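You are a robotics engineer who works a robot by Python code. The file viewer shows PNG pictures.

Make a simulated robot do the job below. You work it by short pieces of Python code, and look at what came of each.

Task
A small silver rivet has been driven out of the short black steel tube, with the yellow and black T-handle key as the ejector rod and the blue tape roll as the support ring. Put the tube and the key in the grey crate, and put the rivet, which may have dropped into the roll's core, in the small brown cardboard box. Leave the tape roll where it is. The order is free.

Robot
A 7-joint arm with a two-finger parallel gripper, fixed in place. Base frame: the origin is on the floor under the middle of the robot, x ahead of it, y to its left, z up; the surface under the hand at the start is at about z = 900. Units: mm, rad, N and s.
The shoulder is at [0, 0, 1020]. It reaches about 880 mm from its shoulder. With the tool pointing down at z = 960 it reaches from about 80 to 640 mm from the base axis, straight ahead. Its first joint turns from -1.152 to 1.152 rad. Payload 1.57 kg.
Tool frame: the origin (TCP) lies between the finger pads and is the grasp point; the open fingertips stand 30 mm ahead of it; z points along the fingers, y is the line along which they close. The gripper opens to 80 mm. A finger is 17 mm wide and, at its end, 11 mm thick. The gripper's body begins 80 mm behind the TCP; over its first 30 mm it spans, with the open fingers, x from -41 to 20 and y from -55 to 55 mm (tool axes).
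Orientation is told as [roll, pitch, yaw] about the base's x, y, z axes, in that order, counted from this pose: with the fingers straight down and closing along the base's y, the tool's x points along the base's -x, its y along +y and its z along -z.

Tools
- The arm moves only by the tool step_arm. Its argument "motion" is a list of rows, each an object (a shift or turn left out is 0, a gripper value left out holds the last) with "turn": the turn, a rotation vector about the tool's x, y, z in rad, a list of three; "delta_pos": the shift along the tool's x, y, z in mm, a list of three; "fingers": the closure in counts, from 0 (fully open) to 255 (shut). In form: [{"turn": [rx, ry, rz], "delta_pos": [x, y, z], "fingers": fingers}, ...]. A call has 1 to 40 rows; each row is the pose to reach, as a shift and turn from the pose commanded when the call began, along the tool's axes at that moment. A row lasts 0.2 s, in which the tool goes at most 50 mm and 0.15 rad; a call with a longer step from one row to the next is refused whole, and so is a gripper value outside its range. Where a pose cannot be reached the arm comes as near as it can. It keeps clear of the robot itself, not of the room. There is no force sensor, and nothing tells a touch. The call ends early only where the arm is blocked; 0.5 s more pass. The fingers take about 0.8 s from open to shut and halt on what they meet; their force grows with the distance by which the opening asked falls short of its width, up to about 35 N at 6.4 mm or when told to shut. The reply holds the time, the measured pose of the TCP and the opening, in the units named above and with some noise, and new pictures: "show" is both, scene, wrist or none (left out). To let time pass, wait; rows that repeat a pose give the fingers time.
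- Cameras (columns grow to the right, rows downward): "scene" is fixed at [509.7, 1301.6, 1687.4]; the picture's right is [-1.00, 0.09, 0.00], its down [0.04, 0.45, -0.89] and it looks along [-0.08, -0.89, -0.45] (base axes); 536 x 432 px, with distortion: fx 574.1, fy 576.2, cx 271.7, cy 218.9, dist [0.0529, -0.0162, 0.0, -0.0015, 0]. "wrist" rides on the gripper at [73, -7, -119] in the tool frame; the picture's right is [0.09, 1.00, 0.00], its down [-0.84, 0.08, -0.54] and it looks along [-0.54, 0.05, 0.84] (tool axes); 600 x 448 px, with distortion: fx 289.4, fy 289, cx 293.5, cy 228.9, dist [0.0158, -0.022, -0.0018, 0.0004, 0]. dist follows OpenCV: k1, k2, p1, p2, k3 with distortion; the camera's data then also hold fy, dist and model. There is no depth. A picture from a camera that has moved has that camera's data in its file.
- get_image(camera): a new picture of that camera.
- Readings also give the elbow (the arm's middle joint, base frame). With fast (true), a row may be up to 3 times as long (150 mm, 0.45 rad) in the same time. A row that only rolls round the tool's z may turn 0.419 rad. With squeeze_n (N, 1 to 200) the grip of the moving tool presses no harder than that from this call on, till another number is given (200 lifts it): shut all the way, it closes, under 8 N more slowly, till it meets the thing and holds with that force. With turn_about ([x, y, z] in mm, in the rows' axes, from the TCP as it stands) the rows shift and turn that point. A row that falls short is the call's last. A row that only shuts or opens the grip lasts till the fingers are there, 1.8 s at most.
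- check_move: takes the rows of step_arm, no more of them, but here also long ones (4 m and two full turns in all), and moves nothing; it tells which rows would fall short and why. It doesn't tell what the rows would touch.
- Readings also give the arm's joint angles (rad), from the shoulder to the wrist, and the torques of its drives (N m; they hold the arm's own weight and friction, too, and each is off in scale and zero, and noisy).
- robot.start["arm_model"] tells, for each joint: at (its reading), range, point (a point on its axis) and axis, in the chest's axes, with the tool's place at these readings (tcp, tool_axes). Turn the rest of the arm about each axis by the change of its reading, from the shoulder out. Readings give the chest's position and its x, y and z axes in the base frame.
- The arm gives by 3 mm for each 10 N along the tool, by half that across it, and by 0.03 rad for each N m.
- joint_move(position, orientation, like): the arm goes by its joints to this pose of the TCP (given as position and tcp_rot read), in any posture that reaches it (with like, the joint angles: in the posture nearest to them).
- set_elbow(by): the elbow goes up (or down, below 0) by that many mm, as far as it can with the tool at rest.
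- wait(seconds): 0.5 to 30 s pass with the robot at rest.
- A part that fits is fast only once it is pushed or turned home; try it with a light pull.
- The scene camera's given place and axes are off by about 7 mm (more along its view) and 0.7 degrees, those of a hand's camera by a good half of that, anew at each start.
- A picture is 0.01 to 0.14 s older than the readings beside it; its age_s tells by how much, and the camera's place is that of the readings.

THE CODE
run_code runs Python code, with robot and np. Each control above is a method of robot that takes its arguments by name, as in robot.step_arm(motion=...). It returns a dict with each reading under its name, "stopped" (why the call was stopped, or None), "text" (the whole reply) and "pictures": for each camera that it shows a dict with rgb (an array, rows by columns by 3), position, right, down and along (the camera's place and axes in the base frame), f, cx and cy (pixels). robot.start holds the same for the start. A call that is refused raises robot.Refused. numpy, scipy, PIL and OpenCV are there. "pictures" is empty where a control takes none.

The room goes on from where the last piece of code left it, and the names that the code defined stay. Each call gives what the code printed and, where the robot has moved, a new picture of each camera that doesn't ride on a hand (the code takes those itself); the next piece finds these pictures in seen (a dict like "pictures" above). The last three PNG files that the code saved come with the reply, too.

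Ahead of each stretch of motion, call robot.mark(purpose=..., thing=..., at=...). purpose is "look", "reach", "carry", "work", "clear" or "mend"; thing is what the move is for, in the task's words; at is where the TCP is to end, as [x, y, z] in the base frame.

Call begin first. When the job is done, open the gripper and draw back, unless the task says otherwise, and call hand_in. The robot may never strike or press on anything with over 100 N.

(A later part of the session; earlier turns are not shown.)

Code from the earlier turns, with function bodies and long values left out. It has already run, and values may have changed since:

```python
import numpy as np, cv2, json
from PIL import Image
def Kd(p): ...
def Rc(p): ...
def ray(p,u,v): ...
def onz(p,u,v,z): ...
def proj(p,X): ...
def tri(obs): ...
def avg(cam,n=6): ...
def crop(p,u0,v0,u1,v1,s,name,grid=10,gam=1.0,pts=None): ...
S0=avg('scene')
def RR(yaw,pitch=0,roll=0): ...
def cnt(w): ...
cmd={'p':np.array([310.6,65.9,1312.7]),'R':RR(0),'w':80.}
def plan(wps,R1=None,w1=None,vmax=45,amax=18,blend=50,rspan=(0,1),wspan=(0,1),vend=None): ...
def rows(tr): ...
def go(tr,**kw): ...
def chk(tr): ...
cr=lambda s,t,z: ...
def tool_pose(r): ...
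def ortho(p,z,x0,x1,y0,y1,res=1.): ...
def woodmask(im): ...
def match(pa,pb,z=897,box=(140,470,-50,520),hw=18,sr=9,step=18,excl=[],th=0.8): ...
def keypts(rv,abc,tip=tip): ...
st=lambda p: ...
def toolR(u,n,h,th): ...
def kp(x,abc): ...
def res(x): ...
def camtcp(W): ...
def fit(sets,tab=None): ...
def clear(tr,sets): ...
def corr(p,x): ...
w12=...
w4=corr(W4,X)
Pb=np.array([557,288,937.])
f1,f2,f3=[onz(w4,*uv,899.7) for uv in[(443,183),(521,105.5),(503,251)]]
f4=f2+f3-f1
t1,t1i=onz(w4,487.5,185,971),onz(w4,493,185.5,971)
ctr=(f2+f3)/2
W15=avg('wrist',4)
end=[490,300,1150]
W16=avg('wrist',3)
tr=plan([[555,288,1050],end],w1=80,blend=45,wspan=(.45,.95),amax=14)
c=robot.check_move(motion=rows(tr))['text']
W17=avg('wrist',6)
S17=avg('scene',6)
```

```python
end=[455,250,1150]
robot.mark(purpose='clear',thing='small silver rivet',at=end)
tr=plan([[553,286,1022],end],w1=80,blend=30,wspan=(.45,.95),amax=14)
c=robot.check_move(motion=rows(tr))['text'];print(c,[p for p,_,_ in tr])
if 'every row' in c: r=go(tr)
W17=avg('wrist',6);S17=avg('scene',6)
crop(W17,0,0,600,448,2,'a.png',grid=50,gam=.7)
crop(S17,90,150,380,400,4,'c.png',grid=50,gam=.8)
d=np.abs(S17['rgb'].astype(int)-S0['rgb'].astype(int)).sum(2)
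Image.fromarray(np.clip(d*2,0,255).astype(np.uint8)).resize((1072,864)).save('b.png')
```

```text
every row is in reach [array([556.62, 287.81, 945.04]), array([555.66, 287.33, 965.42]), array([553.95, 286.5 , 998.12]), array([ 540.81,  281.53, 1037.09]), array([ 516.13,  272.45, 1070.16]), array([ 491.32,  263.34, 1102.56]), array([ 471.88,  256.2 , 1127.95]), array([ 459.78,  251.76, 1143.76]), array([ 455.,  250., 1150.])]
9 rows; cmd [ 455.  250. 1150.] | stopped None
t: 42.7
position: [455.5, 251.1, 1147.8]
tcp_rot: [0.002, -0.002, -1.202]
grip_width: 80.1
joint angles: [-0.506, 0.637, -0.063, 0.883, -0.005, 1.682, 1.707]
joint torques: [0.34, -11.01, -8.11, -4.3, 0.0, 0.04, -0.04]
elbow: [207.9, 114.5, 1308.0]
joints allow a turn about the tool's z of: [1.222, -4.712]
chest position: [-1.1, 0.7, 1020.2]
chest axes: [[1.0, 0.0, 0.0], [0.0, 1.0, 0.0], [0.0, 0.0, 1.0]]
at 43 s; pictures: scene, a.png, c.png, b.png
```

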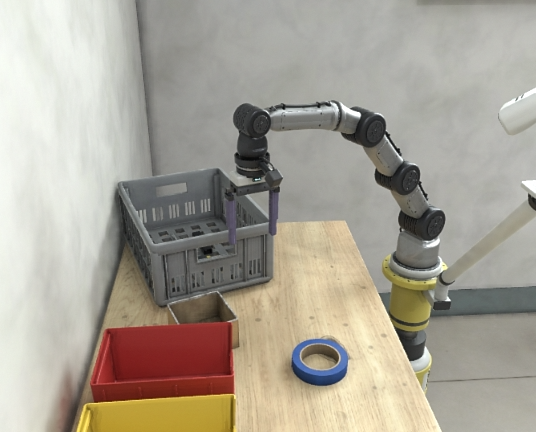

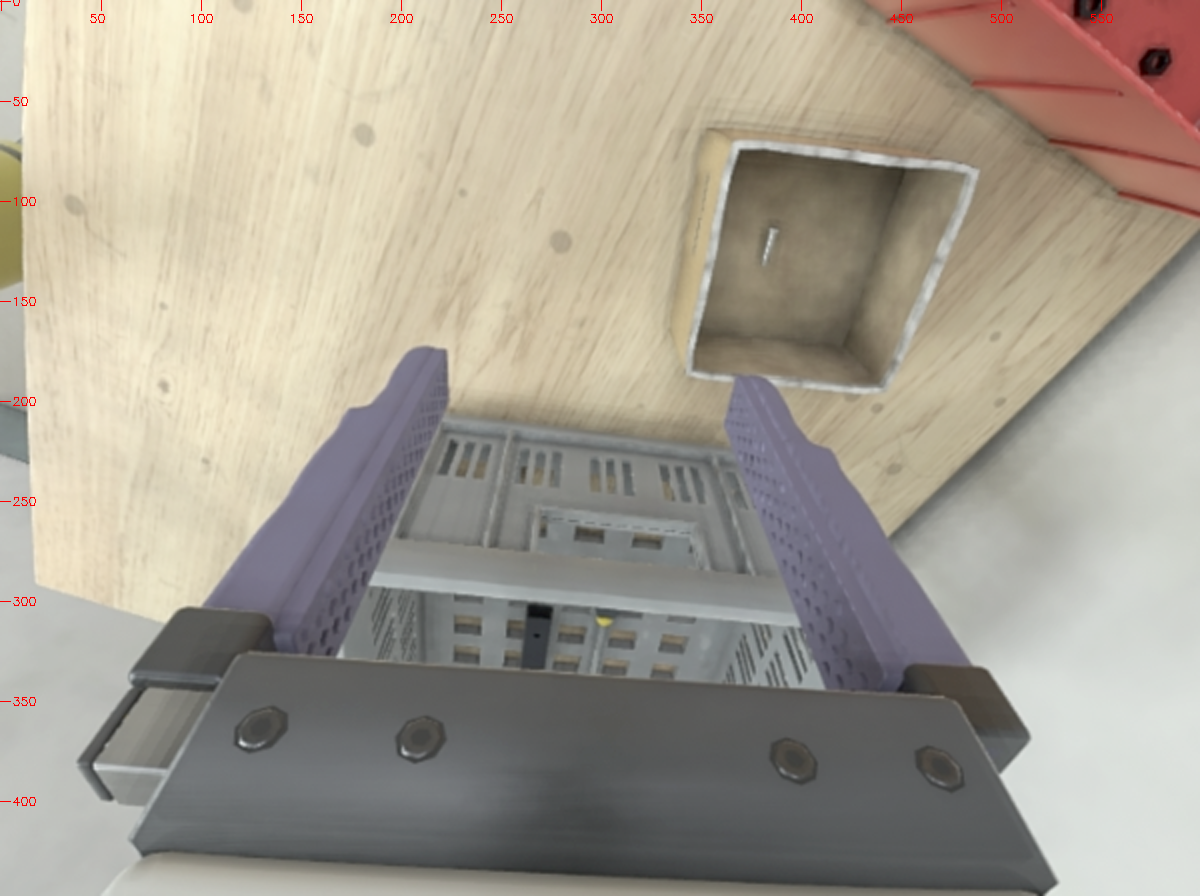

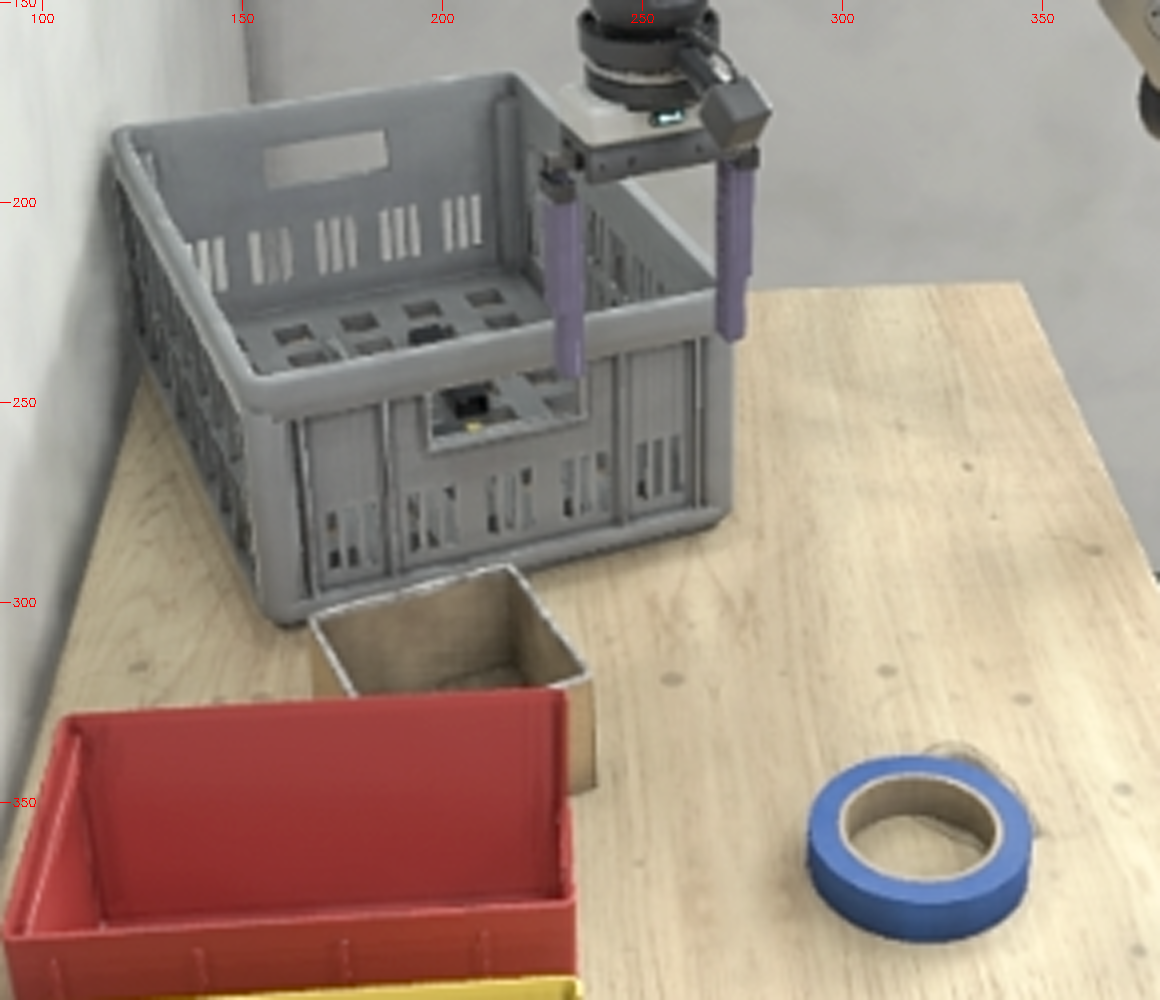

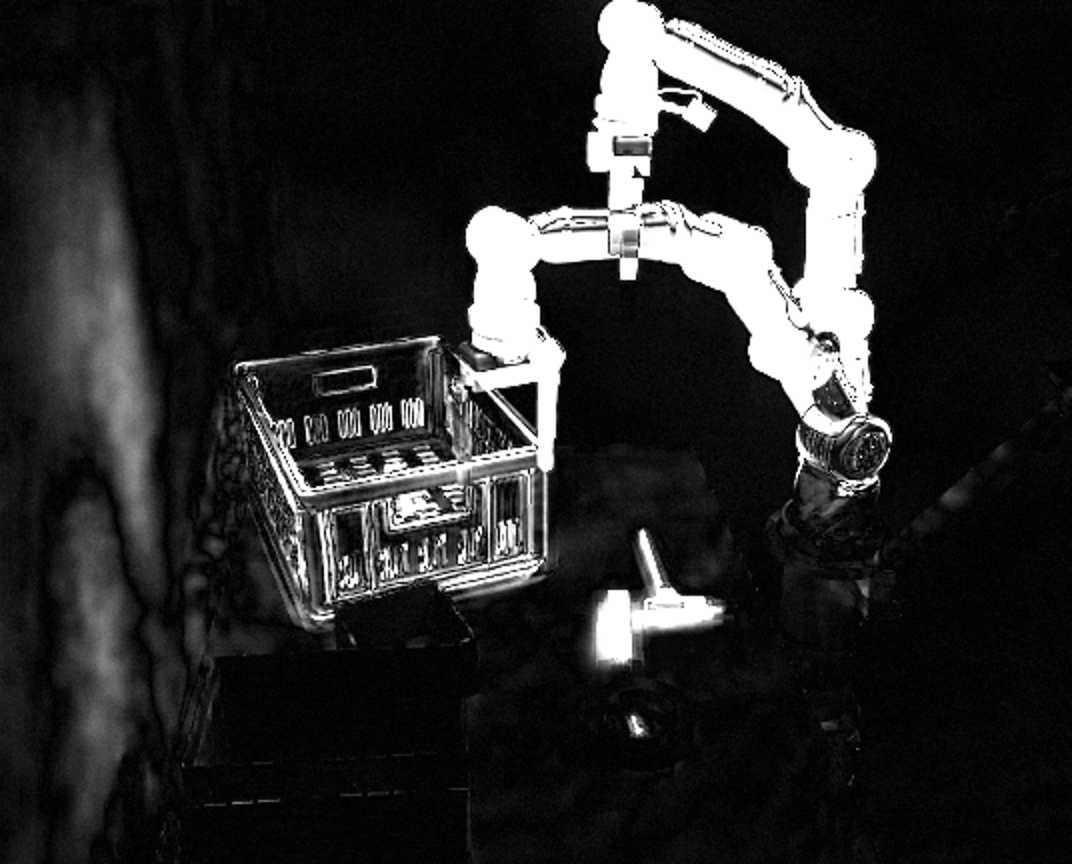

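Request:
hand_in()

```text
Handed in.
```

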